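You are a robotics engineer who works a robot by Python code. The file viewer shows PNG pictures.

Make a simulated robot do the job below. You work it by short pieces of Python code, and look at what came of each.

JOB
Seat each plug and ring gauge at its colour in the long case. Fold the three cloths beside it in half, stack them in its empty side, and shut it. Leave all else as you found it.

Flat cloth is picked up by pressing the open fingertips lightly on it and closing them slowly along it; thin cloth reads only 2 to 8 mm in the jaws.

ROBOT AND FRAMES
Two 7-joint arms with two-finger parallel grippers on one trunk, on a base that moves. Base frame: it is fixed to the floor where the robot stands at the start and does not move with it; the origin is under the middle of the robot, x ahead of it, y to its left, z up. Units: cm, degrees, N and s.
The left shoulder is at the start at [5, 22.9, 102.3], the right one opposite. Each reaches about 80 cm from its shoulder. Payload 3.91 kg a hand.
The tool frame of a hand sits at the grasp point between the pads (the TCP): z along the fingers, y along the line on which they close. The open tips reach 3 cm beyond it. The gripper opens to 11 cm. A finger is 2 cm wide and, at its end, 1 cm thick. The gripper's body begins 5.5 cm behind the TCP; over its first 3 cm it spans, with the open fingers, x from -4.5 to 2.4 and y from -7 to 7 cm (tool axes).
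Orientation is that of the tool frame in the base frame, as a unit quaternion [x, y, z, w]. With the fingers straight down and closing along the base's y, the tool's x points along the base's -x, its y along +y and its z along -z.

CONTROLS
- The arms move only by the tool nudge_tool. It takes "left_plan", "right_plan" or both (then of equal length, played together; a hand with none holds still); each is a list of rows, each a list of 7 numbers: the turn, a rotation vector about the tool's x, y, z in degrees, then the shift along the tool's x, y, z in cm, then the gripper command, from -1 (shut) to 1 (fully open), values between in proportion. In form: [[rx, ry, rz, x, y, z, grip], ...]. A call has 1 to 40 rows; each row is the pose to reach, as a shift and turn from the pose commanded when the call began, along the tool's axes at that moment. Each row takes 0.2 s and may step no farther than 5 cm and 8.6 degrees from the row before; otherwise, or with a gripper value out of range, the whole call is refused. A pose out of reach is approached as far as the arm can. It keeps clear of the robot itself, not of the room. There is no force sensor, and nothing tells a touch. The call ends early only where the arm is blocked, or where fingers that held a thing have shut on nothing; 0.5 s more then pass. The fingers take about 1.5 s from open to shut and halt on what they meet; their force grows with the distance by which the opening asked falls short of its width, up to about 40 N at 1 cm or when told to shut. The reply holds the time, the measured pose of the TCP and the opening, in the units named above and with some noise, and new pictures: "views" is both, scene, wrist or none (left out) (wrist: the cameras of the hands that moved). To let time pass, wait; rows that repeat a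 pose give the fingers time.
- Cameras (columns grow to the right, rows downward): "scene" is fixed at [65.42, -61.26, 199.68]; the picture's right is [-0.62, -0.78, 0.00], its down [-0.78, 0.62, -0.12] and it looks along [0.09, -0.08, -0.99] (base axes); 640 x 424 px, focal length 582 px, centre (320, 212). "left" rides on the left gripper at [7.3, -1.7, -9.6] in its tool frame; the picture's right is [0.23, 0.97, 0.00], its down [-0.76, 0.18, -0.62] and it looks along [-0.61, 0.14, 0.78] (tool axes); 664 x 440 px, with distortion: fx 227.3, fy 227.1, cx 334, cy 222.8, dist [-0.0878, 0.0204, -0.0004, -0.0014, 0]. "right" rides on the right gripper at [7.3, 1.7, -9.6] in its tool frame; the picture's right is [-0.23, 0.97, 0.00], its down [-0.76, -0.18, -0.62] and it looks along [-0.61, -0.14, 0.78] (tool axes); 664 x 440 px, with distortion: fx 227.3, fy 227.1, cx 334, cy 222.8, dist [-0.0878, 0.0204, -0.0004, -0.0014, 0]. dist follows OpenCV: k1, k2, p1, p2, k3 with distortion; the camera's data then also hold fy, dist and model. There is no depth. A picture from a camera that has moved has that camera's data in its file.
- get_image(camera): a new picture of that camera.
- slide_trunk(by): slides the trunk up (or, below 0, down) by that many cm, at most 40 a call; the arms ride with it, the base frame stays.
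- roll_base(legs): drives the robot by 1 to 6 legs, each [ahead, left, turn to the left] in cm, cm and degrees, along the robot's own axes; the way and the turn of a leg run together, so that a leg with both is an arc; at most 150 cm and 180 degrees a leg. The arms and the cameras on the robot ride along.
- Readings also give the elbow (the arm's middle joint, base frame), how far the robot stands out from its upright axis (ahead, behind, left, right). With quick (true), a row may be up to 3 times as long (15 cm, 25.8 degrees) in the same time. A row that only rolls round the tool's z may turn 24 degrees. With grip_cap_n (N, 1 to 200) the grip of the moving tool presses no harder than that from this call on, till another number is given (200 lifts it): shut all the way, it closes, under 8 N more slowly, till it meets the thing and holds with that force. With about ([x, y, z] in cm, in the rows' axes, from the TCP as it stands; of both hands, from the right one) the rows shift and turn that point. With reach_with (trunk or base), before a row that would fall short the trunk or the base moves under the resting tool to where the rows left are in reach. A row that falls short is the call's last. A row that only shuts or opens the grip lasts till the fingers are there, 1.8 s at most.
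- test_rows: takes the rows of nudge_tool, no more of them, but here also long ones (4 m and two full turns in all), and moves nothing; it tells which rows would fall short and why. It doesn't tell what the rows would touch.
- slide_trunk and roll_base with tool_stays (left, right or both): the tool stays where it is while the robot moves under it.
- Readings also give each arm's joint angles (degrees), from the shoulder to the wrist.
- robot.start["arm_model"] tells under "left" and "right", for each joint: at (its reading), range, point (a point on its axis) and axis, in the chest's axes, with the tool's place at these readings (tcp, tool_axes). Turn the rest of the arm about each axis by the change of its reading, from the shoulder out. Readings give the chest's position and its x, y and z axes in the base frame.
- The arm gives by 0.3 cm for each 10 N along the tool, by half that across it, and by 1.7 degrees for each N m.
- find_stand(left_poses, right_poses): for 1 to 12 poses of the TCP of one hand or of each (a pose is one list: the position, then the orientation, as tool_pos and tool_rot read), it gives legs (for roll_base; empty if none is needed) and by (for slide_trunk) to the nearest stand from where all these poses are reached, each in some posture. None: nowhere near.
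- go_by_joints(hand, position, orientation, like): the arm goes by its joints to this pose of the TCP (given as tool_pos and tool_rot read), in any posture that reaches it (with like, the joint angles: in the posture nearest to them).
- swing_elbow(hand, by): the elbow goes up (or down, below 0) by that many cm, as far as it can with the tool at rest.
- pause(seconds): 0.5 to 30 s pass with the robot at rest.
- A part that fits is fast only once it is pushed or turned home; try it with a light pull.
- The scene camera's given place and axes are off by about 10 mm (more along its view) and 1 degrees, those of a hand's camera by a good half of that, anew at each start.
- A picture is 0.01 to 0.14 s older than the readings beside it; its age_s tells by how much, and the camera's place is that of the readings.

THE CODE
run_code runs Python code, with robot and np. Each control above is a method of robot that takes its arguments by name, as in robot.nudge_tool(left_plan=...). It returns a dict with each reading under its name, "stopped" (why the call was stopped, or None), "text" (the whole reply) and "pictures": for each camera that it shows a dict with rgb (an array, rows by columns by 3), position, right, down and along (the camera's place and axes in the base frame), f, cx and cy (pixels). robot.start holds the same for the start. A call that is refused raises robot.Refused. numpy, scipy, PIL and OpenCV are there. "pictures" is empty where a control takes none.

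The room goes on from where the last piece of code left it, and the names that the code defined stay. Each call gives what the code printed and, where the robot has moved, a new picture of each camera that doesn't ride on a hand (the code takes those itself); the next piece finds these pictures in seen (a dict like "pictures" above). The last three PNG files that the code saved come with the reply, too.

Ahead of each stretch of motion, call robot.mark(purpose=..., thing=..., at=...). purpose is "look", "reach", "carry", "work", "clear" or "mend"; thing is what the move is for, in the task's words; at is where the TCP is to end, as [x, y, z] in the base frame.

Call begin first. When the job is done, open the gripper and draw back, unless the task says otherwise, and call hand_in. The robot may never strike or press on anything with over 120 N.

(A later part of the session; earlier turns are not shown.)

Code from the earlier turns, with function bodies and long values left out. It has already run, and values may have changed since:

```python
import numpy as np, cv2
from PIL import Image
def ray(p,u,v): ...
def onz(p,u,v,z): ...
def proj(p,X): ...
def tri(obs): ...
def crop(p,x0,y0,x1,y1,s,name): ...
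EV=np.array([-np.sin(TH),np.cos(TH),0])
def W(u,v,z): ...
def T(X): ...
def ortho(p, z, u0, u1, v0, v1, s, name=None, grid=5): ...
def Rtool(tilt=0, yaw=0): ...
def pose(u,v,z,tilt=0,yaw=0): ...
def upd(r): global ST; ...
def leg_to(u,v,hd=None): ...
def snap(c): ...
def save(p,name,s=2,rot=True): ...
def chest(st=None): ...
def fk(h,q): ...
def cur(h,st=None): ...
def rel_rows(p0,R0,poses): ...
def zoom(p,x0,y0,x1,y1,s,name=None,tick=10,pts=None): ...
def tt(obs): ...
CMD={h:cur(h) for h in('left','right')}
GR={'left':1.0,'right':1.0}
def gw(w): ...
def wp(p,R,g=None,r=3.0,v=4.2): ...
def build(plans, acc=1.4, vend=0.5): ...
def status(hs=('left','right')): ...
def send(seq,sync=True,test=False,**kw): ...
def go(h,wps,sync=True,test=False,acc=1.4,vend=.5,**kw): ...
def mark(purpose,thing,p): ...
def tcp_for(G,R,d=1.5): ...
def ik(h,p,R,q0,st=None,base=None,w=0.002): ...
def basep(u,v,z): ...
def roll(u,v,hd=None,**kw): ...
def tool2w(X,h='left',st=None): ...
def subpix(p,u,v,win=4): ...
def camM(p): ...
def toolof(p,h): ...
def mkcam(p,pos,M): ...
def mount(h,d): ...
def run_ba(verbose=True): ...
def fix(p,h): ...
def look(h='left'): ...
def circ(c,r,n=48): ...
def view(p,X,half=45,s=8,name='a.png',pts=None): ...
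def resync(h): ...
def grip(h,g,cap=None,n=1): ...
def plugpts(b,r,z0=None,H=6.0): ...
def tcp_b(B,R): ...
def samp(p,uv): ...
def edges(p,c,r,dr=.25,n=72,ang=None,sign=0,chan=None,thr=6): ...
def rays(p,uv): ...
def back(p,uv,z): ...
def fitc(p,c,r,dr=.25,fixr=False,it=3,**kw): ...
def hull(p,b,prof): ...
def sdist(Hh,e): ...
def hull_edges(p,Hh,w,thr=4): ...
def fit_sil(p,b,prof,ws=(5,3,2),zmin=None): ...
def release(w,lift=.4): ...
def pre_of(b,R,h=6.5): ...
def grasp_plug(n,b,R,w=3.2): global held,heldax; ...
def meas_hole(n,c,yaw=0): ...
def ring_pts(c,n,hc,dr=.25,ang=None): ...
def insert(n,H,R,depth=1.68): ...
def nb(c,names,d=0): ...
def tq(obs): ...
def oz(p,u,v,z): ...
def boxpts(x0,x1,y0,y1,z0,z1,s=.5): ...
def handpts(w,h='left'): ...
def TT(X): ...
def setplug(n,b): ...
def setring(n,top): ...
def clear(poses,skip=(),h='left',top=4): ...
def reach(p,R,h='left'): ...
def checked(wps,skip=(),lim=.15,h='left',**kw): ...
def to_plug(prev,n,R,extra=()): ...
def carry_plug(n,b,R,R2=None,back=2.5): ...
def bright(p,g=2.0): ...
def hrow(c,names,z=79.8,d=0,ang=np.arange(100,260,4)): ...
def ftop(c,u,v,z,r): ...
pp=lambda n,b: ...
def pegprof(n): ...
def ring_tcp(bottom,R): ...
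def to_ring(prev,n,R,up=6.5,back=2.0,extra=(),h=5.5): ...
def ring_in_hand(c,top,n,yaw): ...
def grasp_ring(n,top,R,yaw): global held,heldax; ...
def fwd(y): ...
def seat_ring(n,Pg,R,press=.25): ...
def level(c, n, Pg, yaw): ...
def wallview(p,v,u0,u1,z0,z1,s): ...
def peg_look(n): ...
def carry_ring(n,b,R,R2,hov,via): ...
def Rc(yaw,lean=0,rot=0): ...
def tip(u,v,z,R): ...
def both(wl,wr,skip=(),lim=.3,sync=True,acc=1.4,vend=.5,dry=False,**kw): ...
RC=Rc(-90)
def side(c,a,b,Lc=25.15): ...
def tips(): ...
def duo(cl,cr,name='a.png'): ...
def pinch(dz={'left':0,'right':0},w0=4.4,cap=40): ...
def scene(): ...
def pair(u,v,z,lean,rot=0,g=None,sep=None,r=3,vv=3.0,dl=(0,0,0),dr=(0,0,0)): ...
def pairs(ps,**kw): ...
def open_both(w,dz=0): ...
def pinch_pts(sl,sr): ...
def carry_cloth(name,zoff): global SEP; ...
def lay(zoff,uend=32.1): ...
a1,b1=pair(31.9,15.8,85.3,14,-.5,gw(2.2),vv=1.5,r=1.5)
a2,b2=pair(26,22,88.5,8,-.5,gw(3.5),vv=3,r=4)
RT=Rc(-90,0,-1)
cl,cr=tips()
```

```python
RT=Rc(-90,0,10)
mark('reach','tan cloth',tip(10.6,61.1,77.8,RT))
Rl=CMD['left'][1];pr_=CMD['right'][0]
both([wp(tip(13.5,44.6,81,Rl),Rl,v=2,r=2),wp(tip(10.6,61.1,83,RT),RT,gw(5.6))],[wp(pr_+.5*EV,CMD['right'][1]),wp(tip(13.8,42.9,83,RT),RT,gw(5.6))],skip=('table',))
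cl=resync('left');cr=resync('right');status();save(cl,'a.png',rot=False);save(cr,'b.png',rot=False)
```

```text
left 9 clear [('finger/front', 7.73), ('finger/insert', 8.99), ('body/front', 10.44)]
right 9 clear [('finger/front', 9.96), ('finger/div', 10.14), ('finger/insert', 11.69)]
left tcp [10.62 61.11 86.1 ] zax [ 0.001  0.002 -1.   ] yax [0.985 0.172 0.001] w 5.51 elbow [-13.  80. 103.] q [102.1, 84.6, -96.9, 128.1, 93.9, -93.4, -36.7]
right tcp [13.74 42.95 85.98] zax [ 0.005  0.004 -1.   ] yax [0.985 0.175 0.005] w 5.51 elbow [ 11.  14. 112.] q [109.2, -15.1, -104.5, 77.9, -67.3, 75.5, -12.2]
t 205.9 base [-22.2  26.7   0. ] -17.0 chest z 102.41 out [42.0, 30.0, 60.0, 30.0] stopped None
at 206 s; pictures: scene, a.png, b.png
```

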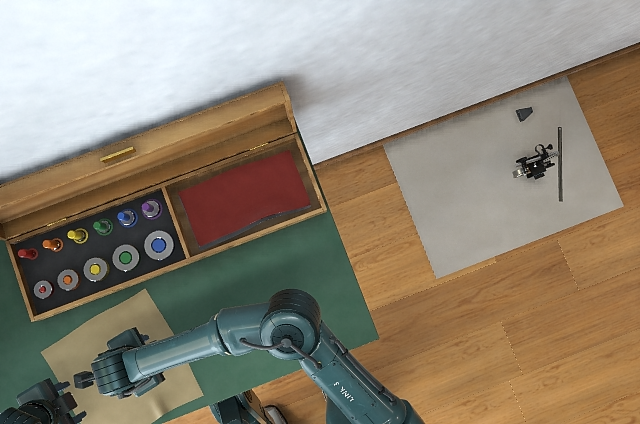

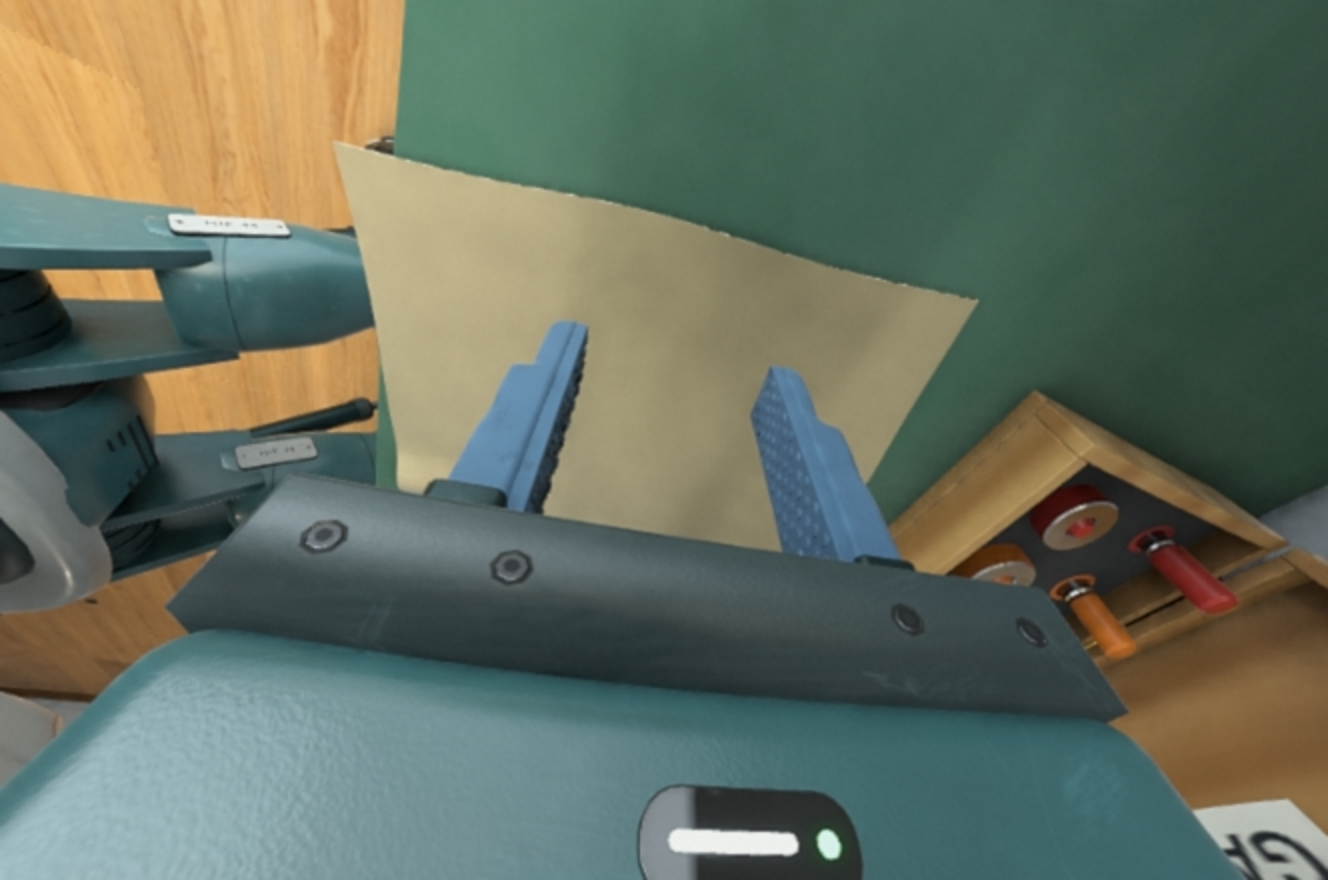

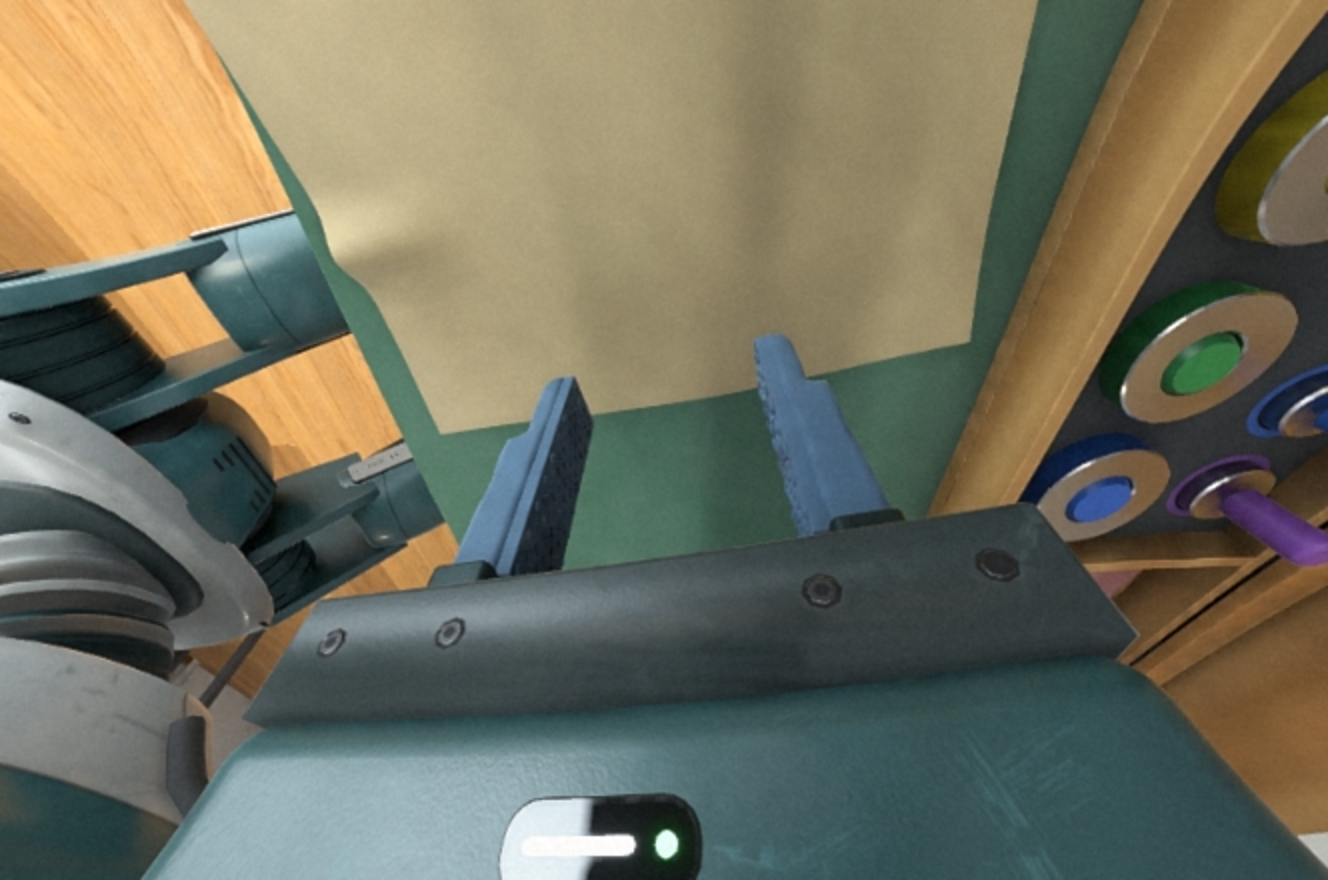

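```python
A=T(onz(cl,*subpix(cl,333/2,141/2),77.82));Bq=T(onz(cl,*subpix(cl,978/2,300/2),77.82));print(A.round(2),Bq.round(2),np.linalg.norm(A-Bq))
sr=side(cr,(440,435),(970,343))
dn=(A-Bq)/np.linalg.norm(A-Bq);ml=Bq+dn*12.55;mr=(sr[0]+sr[1])/2
dv=(ml-mr)[:2];print(np.linalg.norm(dv));dv/=np.linalg.norm(dv);du=np.array([dv[1],-dv[0]])
PL=ml[:2]-3.3*dv+.1*du;PRr=mr[:2]+2.9*dv+.1*du;zr=mr[2];print(PL,PRr)
rot=-np.degrees(np.arctan2(PL[0]-PRr[0],PL[1]-PRr[1]));RG=Rc(-90,0,rot);print(rot)
both([wp(tip(*PL,79,RG),RG,v=2,r=.5),wp(tip(*PL,77.62,RG),RG,v=.5)],[wp(tip(*PRr,zr+1.1,RG),RG),wp(tip(*PRr,zr+.13-.3,RG),RG)],skip=('table',),sync=False,vend=.25)
cl,cr=tips()
dfl={h:(look(h)['tp']-CMD[h][0])[2] for h in CMD};print(dfl)
assert all(.2<d<.45 for d in dfl.values())
mark('work','tan cloth',tip(*PL,77.9,RG))
pinch({'left':0,'right':0},w0=5.55)
cl,cr=tips();duo(cl,cr)
Image.fromarray(np.hstack([ortho(cl,77.85,-4,28,52,68,25,None,2),ortho(cr,77.8,-4,28,36,52,25,None,2)])).save('b.png')
```

```text
[-2.54 62.24 77.82] [21.81 66.55 77.82] 24.73382138180015
at 77.6 [ 1.9 37.4 77.6] [27.01 41.25 77.6 ] len 25.4 -> z 77.78 [ 2.02 37.53 77.78] [26.88 41.34 77.78]
25.4266079780743
[10.19944051 61.14571943] [13.98126714 42.29471835]
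11.343906664497956
left 6 clear [('body/front', 12.47), ('finger/front', 13.06), ('body/leftw', 13.37)]
right 6 clear [('body/front', 9.0), ('finger/front', 9.34), ('finger/insert', 10.44)]
  left off [0.07 0.09 0.39] 0.36
  right off [0.08 0.07 0.23] 0.4
left tip [10.2  61.19 77.95] minus cmd [0.   0.04 0.33] w 5.51
right tip [14.05 42.26 77.88] minus cmd [ 0.07 -0.04  0.28] w 5.51
{'left': np.float64(0.32625612827229133), 'right': np.float64(0.2760301794818787)}
  left off [-0.02  0.01  0.41] 0.26
  right off [0.04 0.11 0.24] 0.2
!! time: 210.4
left_tool_pos: [76.2, -8.34, 81.03]
left_tool_rot: [0.743, 0.67, 0.001, -0.002]
left_grip_width: 3.31
left_joint angles: [95.3, 85.2, -100.4, 128.8, 87.0, -86.0, -35.1]
left_elbow: [59.9, 16.7, 102.4]
right_tool_pos: [74.3, -27.38, 80.85]
right_tool_rot: [0.744, 0.669, 0.001, 0.001]
right_grip_width: 3.54
right_joint angles: [105.0, -15.8, -109.8, 78.5, -70.2, 70.4, -12.8]
right_elbow: [63.2, -53.7, 109.2]
left joints allow a turn about the tool's z of: [130.0, -200.0]
right joints allow a turn about the tool's z of: [140.0, -160.0]
trunk travel left (down, up): [-24.3, 26.0]
robot x, y, heading: [35.01, -31.64, -17.0]
stands out: [42.0, 30.0, 60.0, 30.0]
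chest position: [34.96, -31.72, 102.3]
chest axes: [[0.9554, -0.2952, 0.0004], [0.2952, 0.9554, 0.0003], [-0.0004, -0.0001, 1.0]]
stopped in row 4 (left hand): the held thing left the tool; the commanded pose is now the measured one
left tip [10.14 61.13 77.96] minus cmd [-0.03 -0.03 -0.07] w 3.31
right tip [14.02 42.32 77.9 ] minus cmd [-0.01 -0.09  0.05] w 3.54
at 210 s; pictures: scene, a.png, b.png
```

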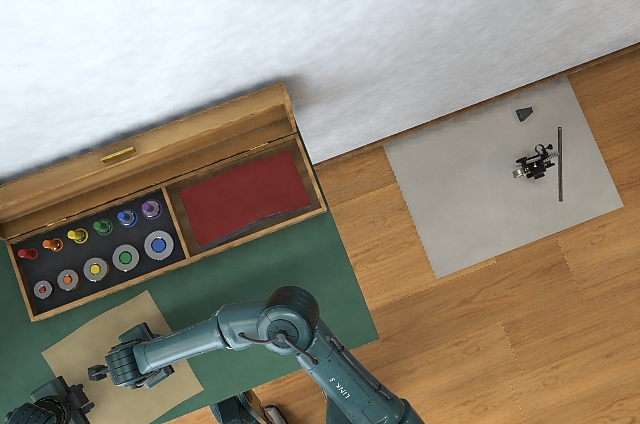

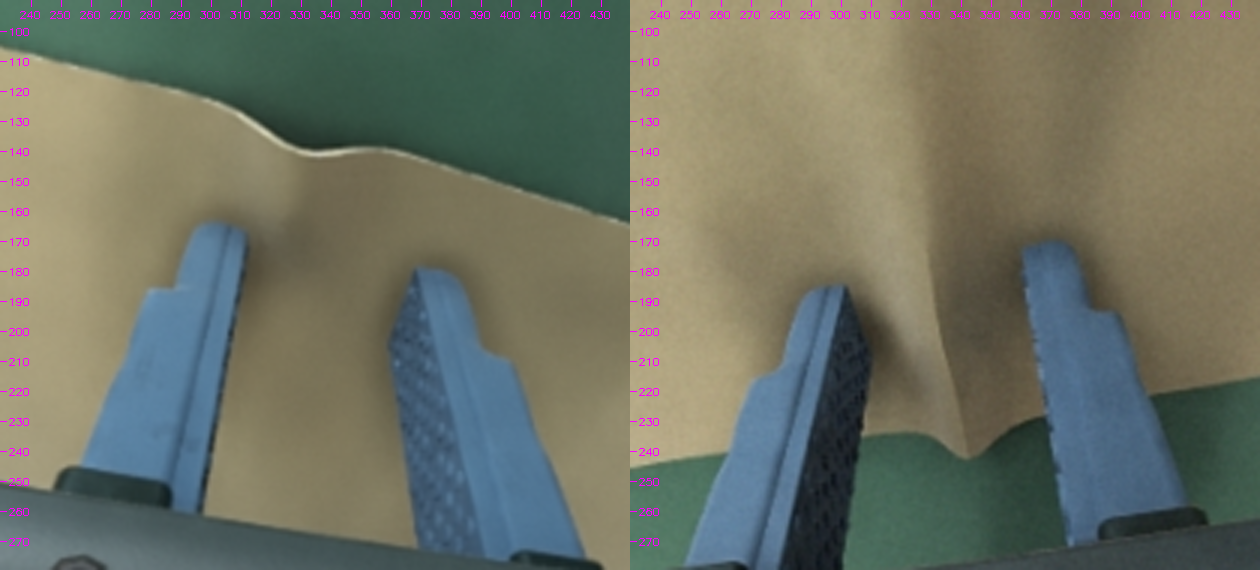

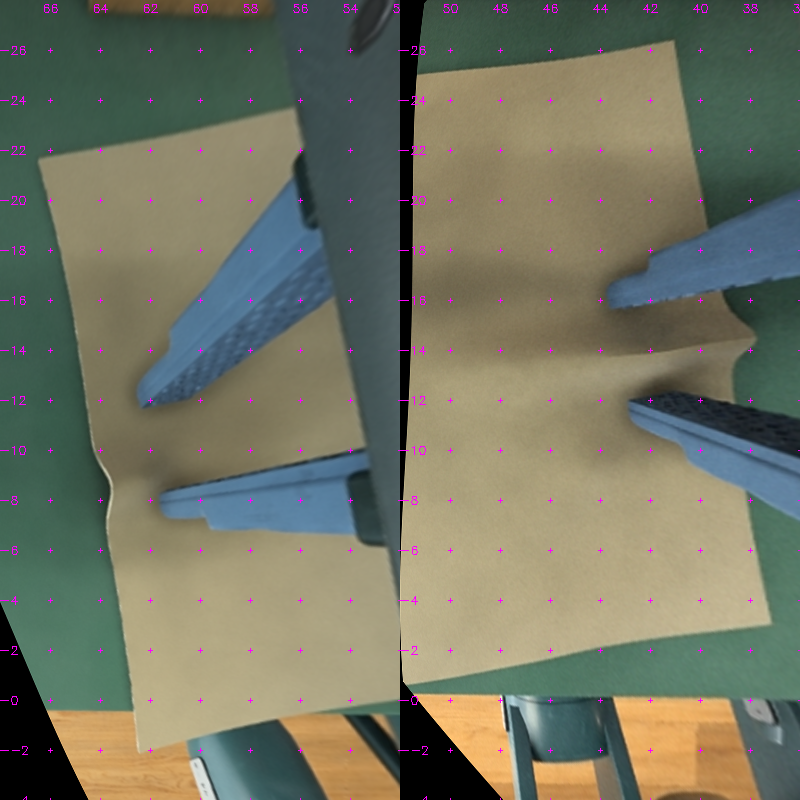

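```python
mark('mend','tan cloth',tip(*PL,77.9,RG))
GR['left']=gw(3.3);GR['right']=gw(3.5)
pr0=tip(*PRr,77.66,RG)
Lq=[(tip(*PL,78.5,RG),RG,gw(3.3)),(tip(*PL,79.2,RG),RG,gw(3.3))]+[(tip(*PL,79.3,RG),RG,gw(5.3))]*4
Rq=[(pr0,RG,gw(3.5)),(pr0,RG,gw(3.0)),(pr0,RG,gw(2.45)),(pr0,RG,gw(1.9)),(pr0,RG,gw(1.35)),(pr0,RG,-1)]
send({'left':Lq,'right':Rq},sync=False)
cl,cr=tips();duo(cl,cr)
Image.fromarray(np.hstack([ortho(cl,77.85,-4,28,52,68,25,None,2),ortho(cr,77.8,-4,28,36,52,25,None,2)])).save('b.png')
```

```text
left tip [10.21 61.09 79.17] minus cmd [ 0.01 -0.05 -0.13] w 5.28
right tip [13.98 42.25 77.89] minus cmd [-0.   -0.04  0.23] w 0.23
at 213 s; pictures: scene, a.png, b.png
```

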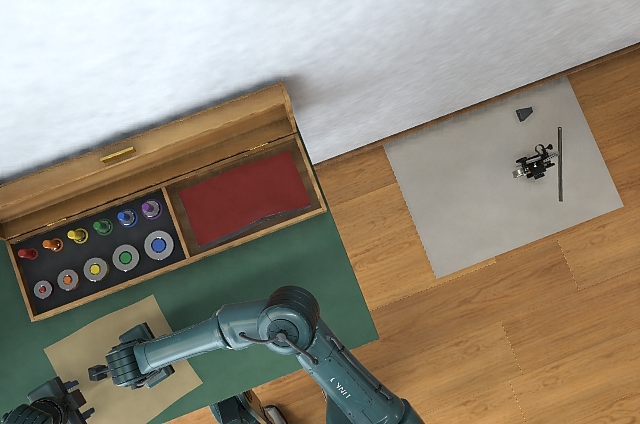

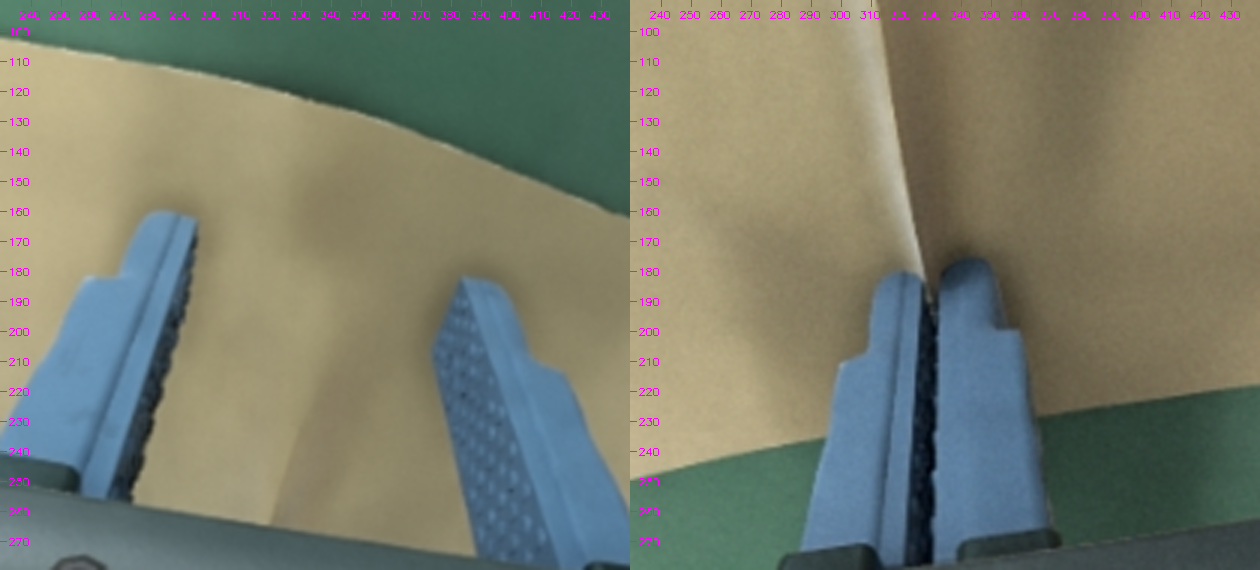

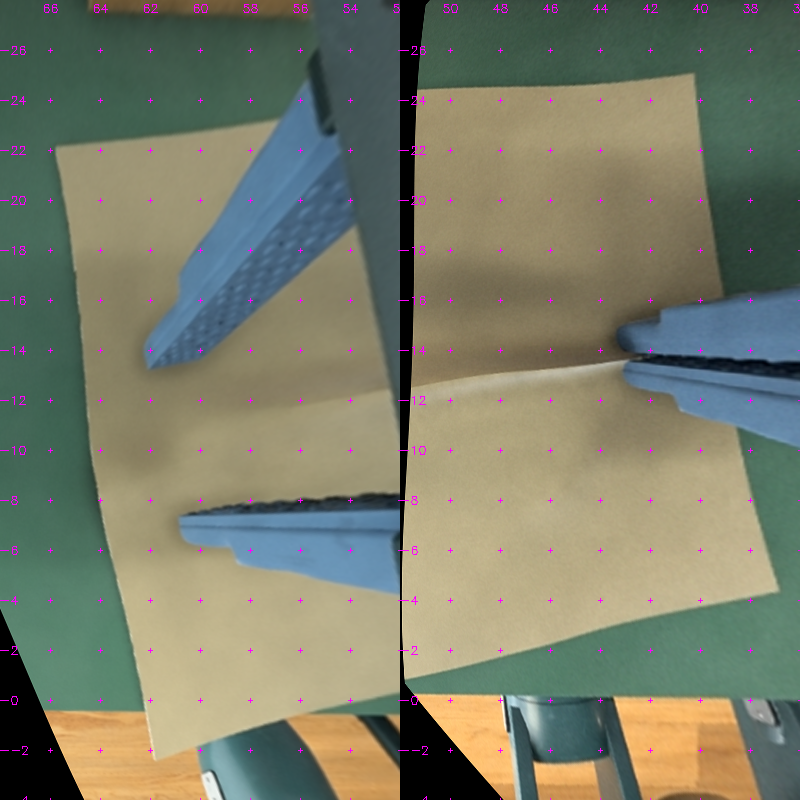

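```python
resync('right')
PL=np.array([10.55,60.6])
both([wp(tip(*PL,79.3,RG),RG,v=.8)],[wp(tip(*PRr,79.9,RG),RG)],skip=('table',),sync=False)
cl,cr=tips();duo(cl,cr)
Image.fromarray(np.hstack([ortho(cl,77.85,-4,28,52,68,25,None,2),ortho(cr,77.8,-4,28,36,52,25,None,2)])).save('b.png')
```

```text
left 3 clear [('body/front', 12.83), ('finger/front', 12.92), ('finger/leftw', 13.64)]
right 3 clear [('body/front', 9.5), ('finger/front', 11.35), ('body/insert', 11.63)]
  right off [ 0.01  0.05 -0.3 ] 0.17
left tip [10.61 60.65 79.19] minus cmd [ 0.06  0.05 -0.11] w 5.28
right tip [14.   42.27 79.68] minus cmd [ 0.02 -0.03 -0.22] w 0.2
at 214 s; pictures: scene, a.png, b.png
```

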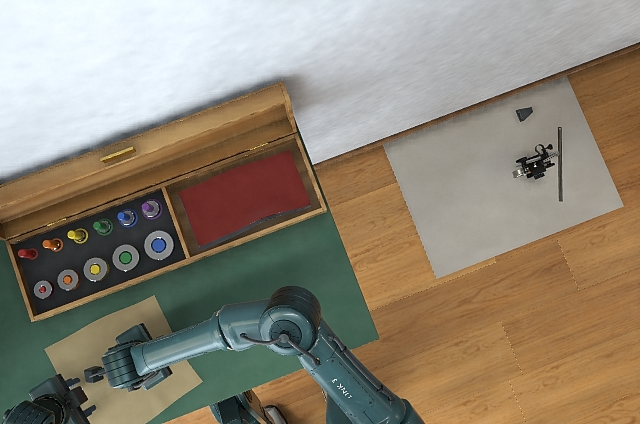

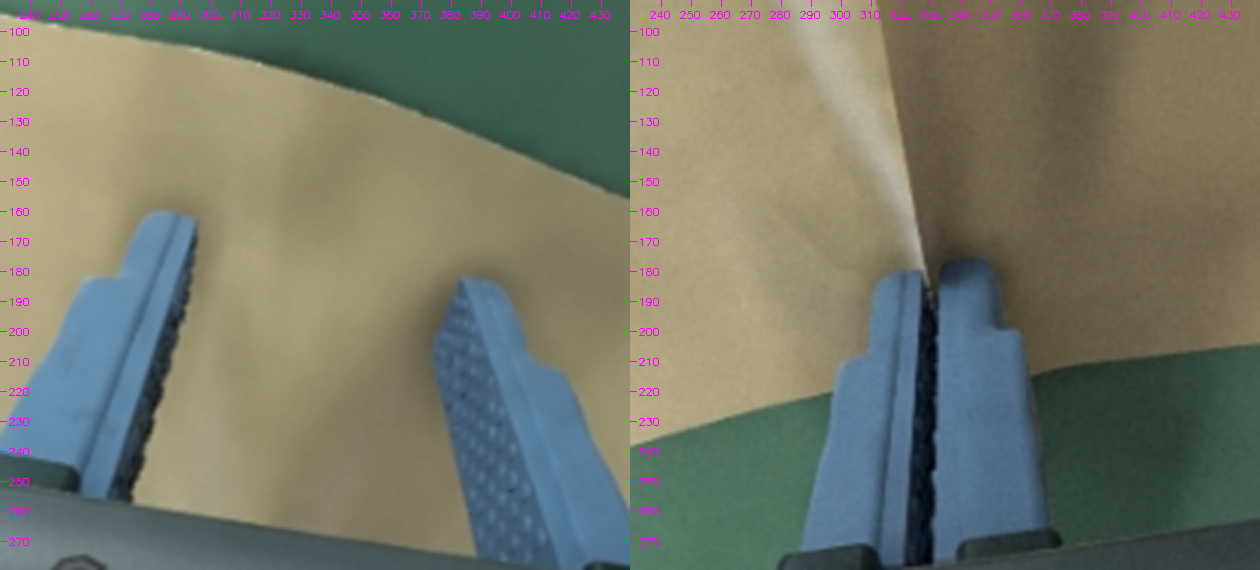

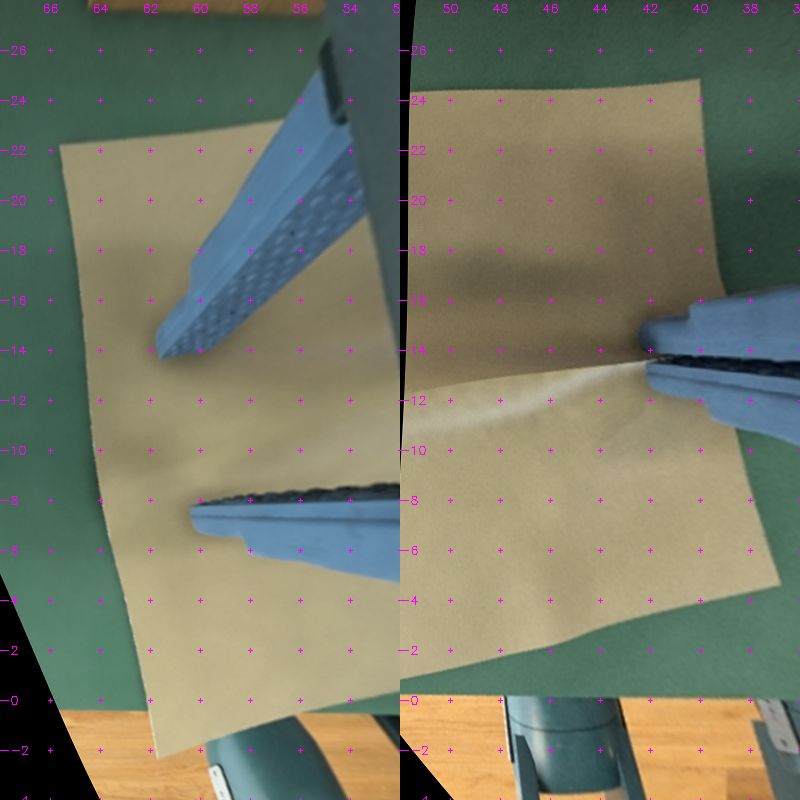

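```python
resync('left');resync('right')
PL=np.array([10.6,60.4])
go('left',[wp(tip(*PL,77.68,RG),RG,v=.6)],sync=False,vend=.25)
p,Rn=CMD['left']
send({'left':[(p,Rn,gw(w)) for w in np.linspace(5.3,1.35,8)[1:]]+[(p,Rn,-1)]},sync=False)
cl,cr=tips();duo(cl,cr)
Image.fromarray(np.hstack([ortho(cl,77.85,-4,28,52,68,25,None,2),ortho(cr,77.8,-4,28,36,52,25,None,2)])).save('b.png')
```

```text
left off [-0.01  0.06  0.36] 0.26
  left off [-0.12 -0.06  0.41] 0.5
left tip [10.44 60.27 78.  ] minus cmd [-0.16 -0.13  0.32] w 0.75
right tip [13.95 42.24 79.7 ] minus cmd [-0.05 -0.03  0.02] w 0.2
at 223 s; pictures: scene, a.png, b.png
```

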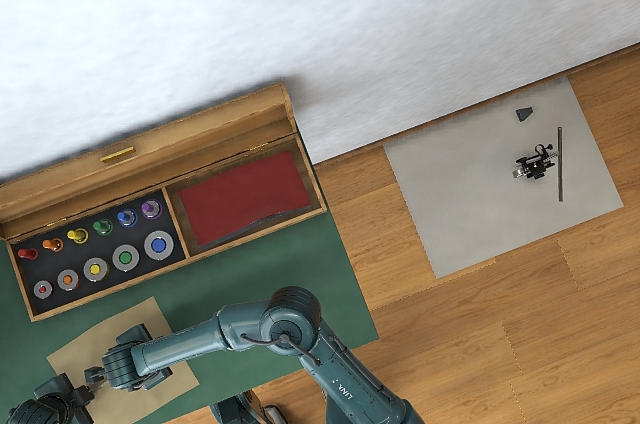

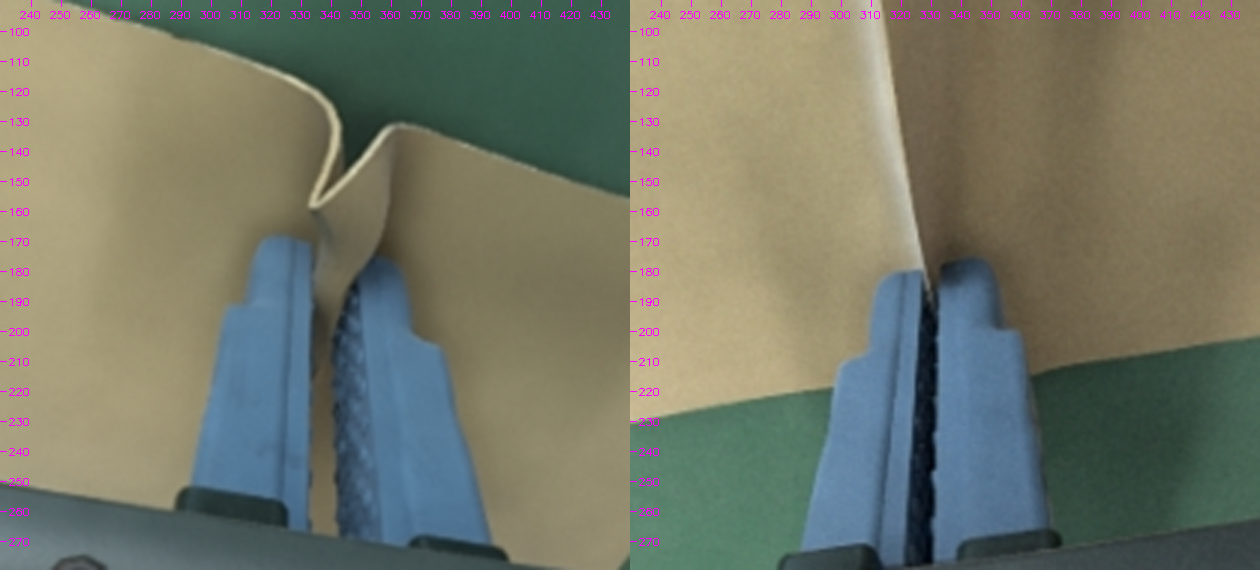

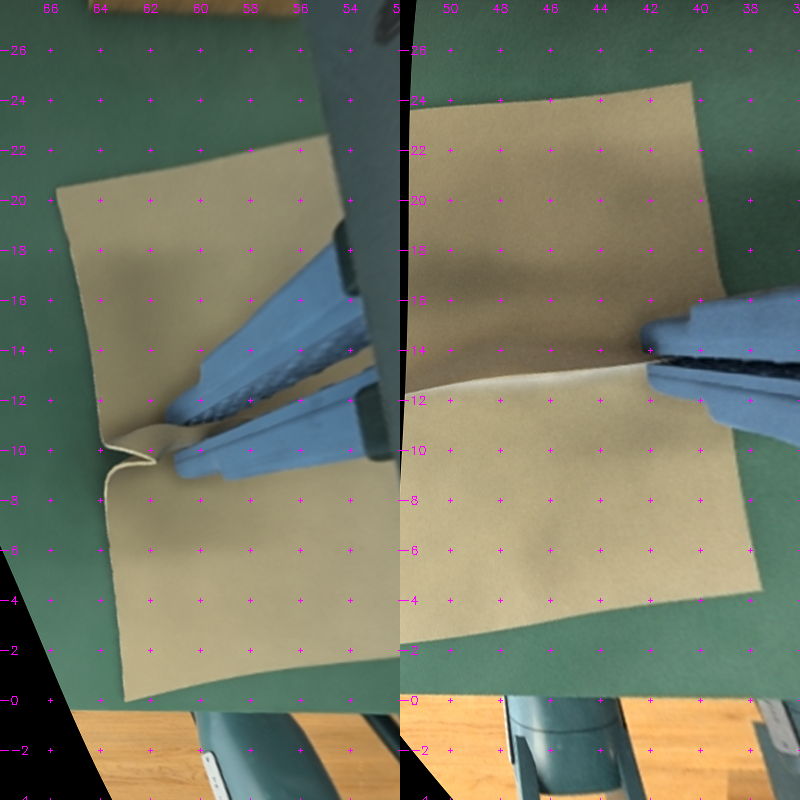

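```python
PL=np.array([10.5,60.3]);PRr=np.array([13.95,42.25]);SEP=np.linalg.norm(PL-PRr);um,vm=(PL+PRr)/2;print(SEP)
rot=-np.degrees(np.arctan2(PL[0]-PRr[0],PL[1]-PRr[1]));s2=SEP+.1
mark('carry','tan cloth',tip(32.1,25,81,Rc(-90,16)))
pairs([pair(um,vm,81,0,rot,vv=1.2,r=1),pair(um,vm,88,0,rot,vv=2),pair(um+3,vm-3,95,6,7,vv=2.5,r=4),pair(33,17.5,95.4,20,-1,sep=s2,r=6,vv=3.2),pair(41.5,15.6,94.8,28,-1,sep=s2,r=2,vv=2.2),pair(44.0,15.6,91.0,30,-1,sep=s2,vv=1.2)],skip=('table',),acc=.7,sync=False,lim=1)
SEP=s2
cl,cr=tips();status();save(cl,'a.png',rot=False);save(cr,'b.png',rot=False)
```

```text
18.376751617192845
left 29 clear [('body/lidtop', 1.81), ('finger/lidtop', 2.98), ('finger/lidback', 3.61)]
right 29 clear [('body/lidtop', 2.04), ('body/lidR', 3.18), ('finger/lidtop', 3.26)]
  left off [-0.09  0.03  0.32] 0.28
  right off [ 0.21  0.28 -0.25] 0.48
left tip [44.06 24.81 91.23] minus cmd [-0.1  -0.03  0.23] w 0.23
right tip [44.05  6.54 90.83] minus cmd [ 0.21  0.17 -0.17] w 0.23
left tcp [42.57 24.9  93.92] zax [ 0.504 -0.01  -0.864] yax [ 0.864 -0.013  0.504] w 0.23 elbow [ 13.  48. 108.] q [101.1, 0.0, -94.3, 52.6, 77.4, -74.6, -36.0]
right tcp [42.55  6.67 93.35] zax [ 0.497 -0.008 -0.868] yax [ 0.868 -0.007  0.497] w 0.23 elbow [  9. -11. 111.] q [110.9, 31.3, -111.1, 74.7, -91.4, 63.6, -44.2]
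t 229.1 base [-22.2  26.7   0. ] -17.0 chest z 102.31 out [67.0, 30.0, 30.0, 45.0] stopped None
at 229 s; pictures: scene, a.png, b.png
```

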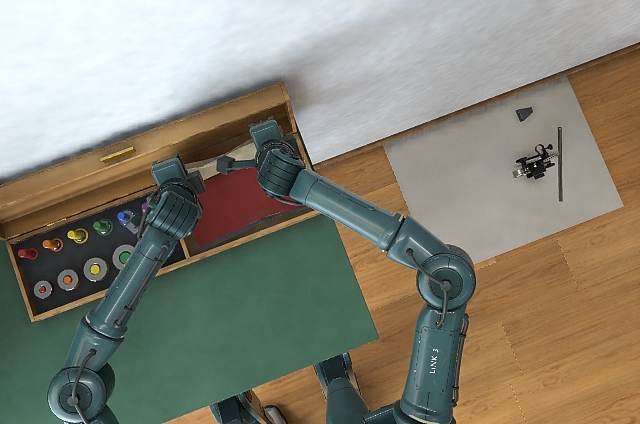

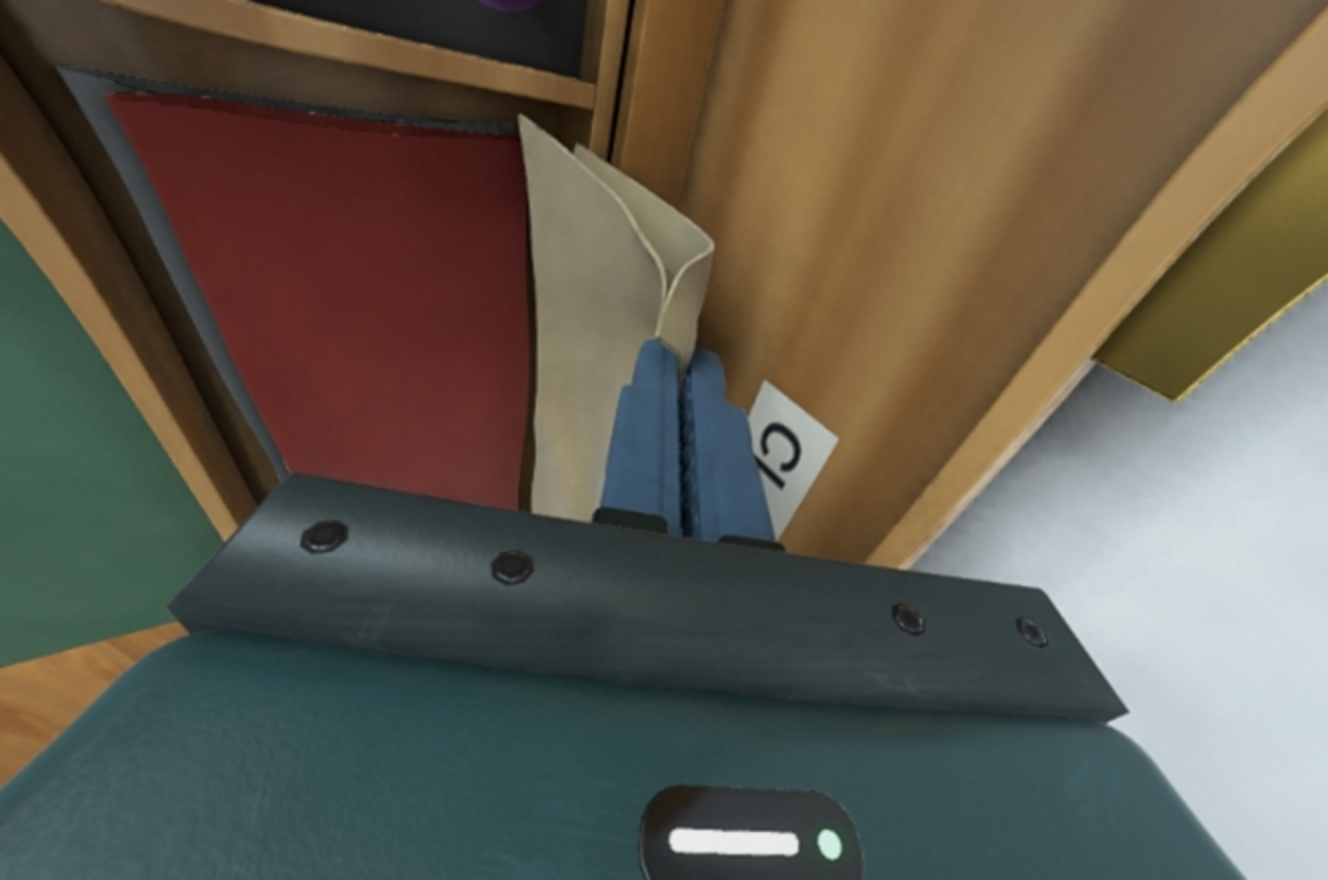

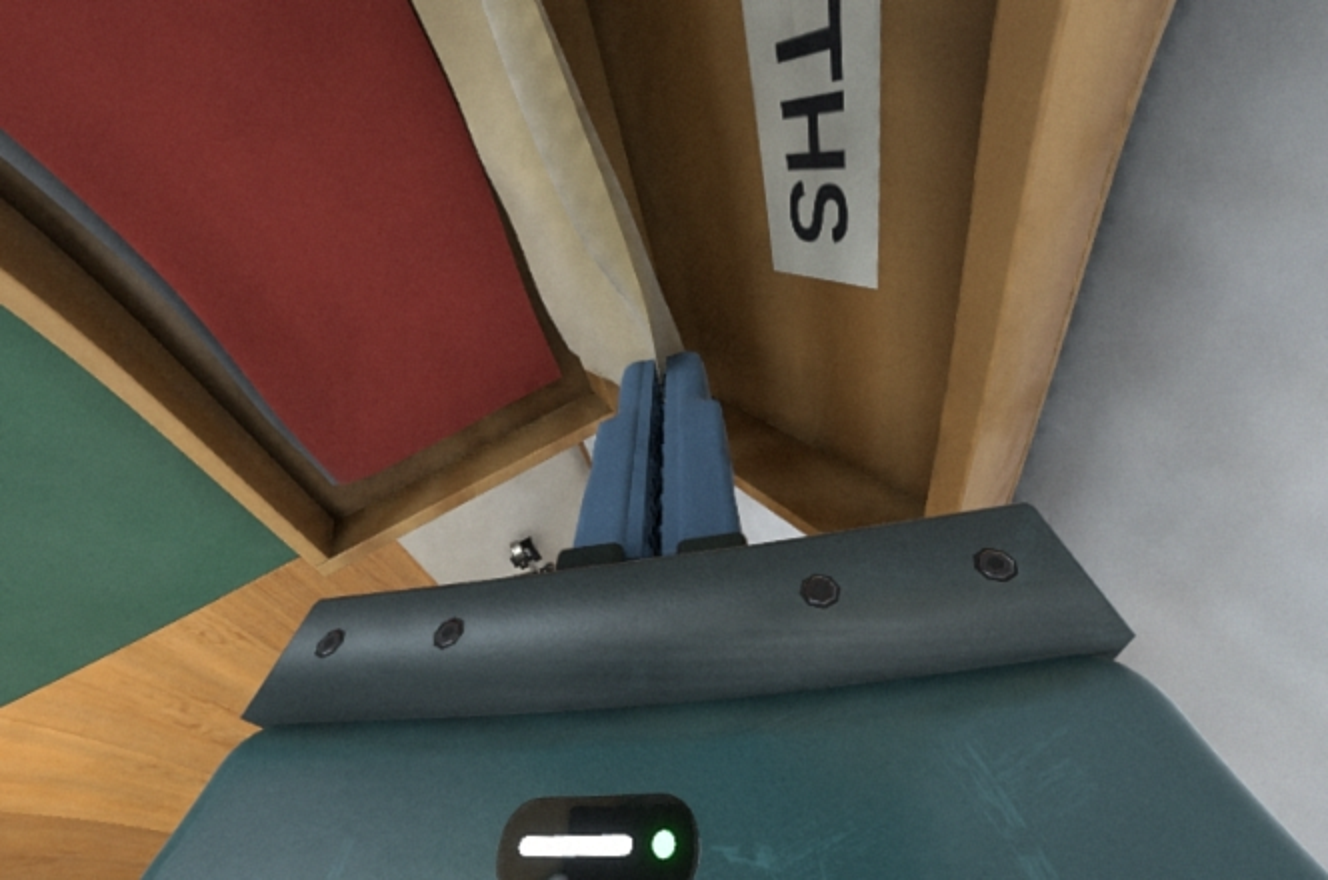

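```python
resync('left');resync('right');zo=.55
pairs([pair(43.0,15.6,88.9+zo,30,-1,r=1.5,vv=1),pair(38.2,15.6,85.0+zo,30,-1,vv=1.3),pair(34.2,15.6,81.7+zo,26,-1,r=1,vv=1.3),pair(31.9,15.6,80.45+zo,16,-.5,vv=1.3)],acc=.6,sync=False,lim=.25)
cl,cr=tips();save(cl,'a.png',rot=False);save(cr,'b.png',rot=False)
```

```text
left 16 clear [('finger/front', 0.77), ('body/lidtop', 1.91), ('finger/table', 3.02)]
right 16 clear [('finger/front', 0.75), ('body/lidtop', 1.99), ('finger/table', 3.02)]
left tip [31.93 24.83 80.98] minus cmd [-0.05 -0.01 -0.02] w 0.23
right tip [31.85  6.33 81.08] minus cmd [ 0.03 -0.03  0.08] w 0.2
at 233 s; pictures: scene, a.png, b.png
```

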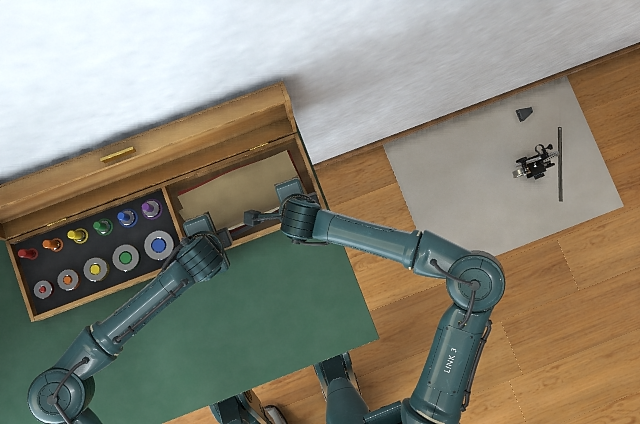

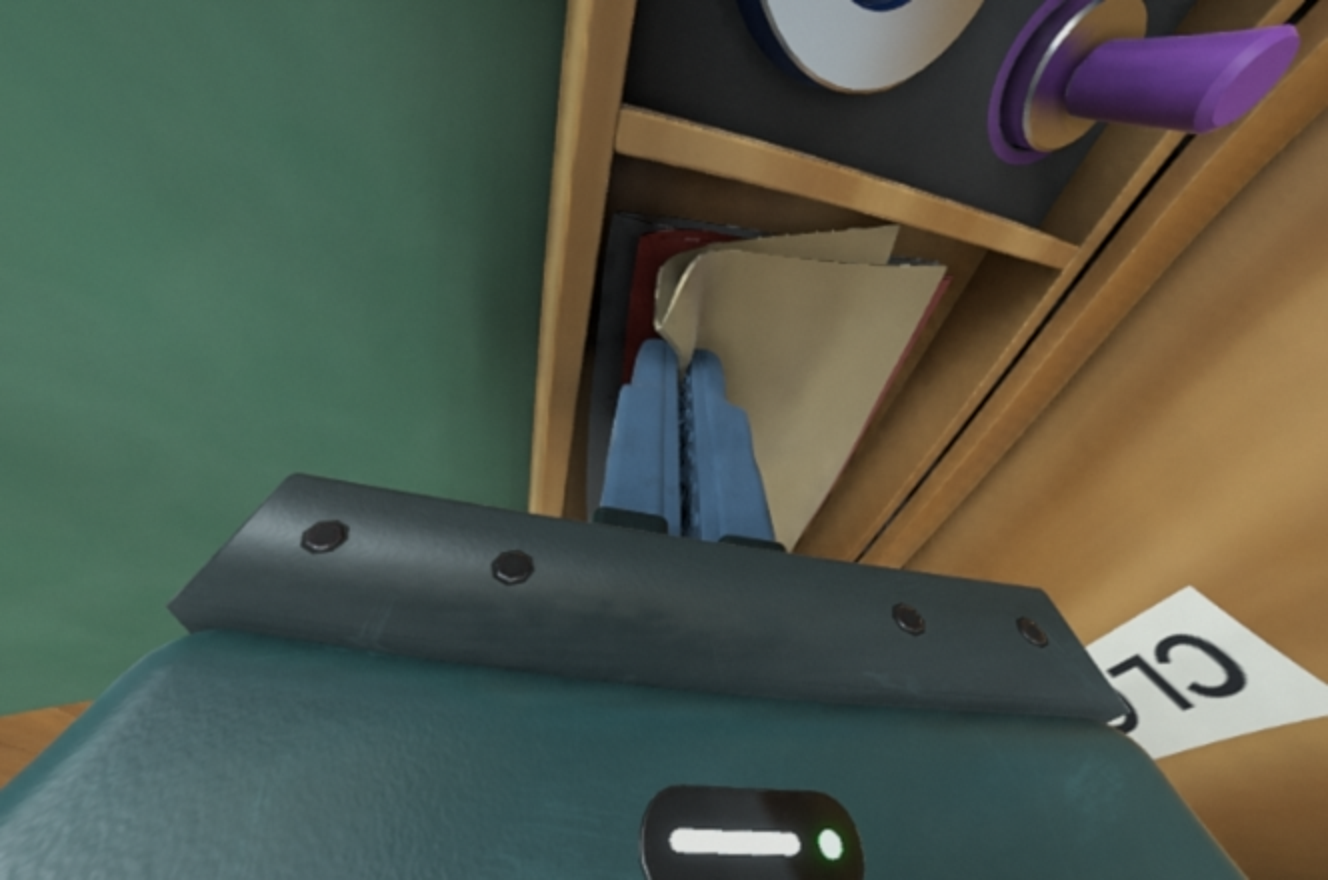

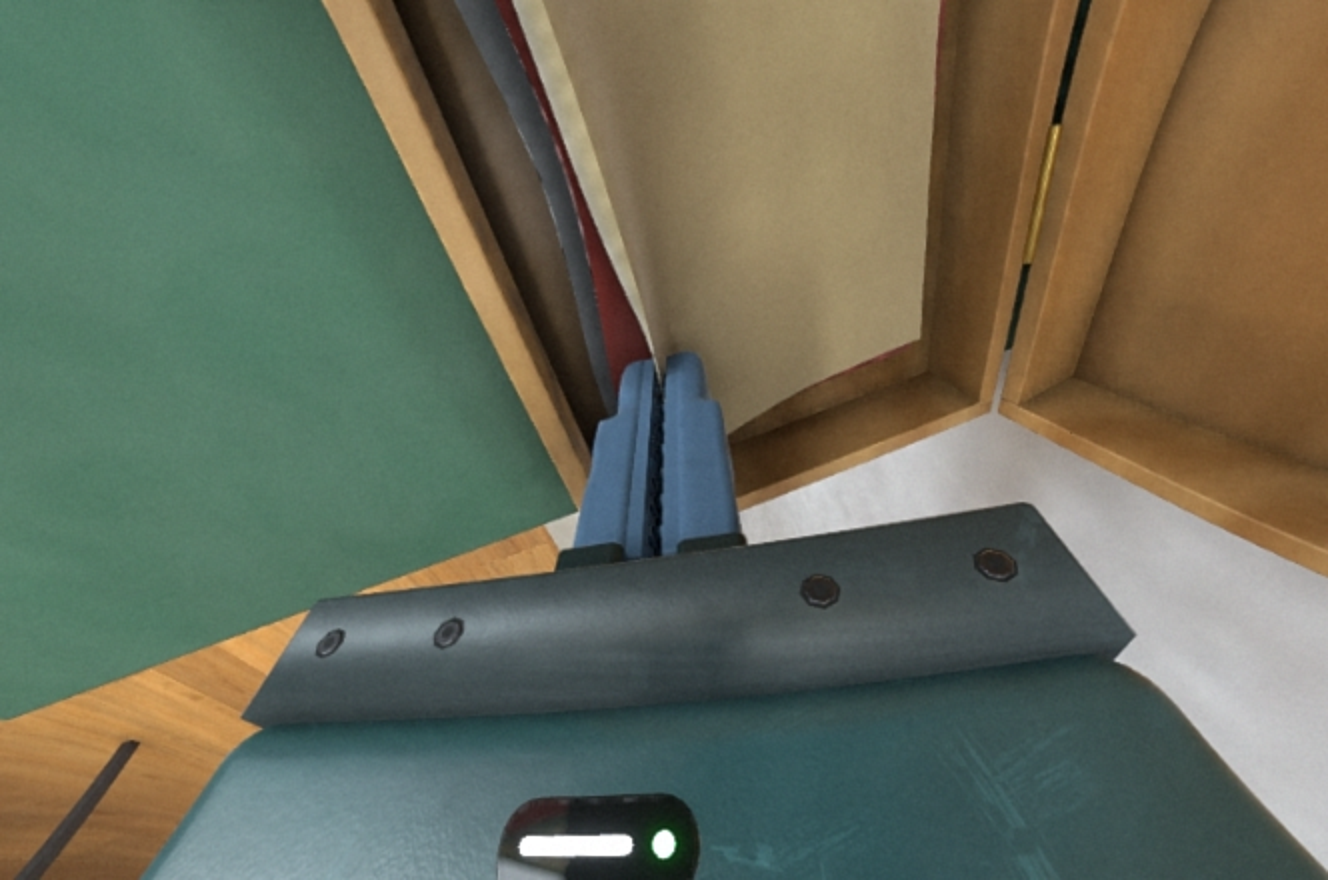

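```python
mark('clear','tan cloth',tip(24,25,90,RC))
open_both(2.0,.1)
pairs([pair(31.7,15.6,85.5,14,-.5,gw(2.2),vv=1.5,r=1.5),pair(25,15.6,90,12,-.5,gw(3),vv=2.5)],lim=.25)
cl,cr=tips();ortho(scene(),79.4,24,50,-4,36,28,'b.png',2);ortho(cl,79.4,26,47,12,34,40,'a.png',2);ortho(cr,79.4,26,47,-2,20,40,'c.png',2);
```

```text
left 8 clear [('finger/front', 1.09), ('finger/table', 4.28), ('finger/div', 4.75)]
right 8 clear [('finger/front', 0.93), ('finger/rightw', 3.98), ('finger/table', 4.28)]
left tip [25.04 24.86 90.03] minus cmd [-0.06 -0.06 -0.07] w 2.93
right tip [24.87  6.27 90.11] minus cmd [-0.   -0.11  0.05] w 2.87
at 236 s; pictures: scene, b.png, a.png, c.png
```

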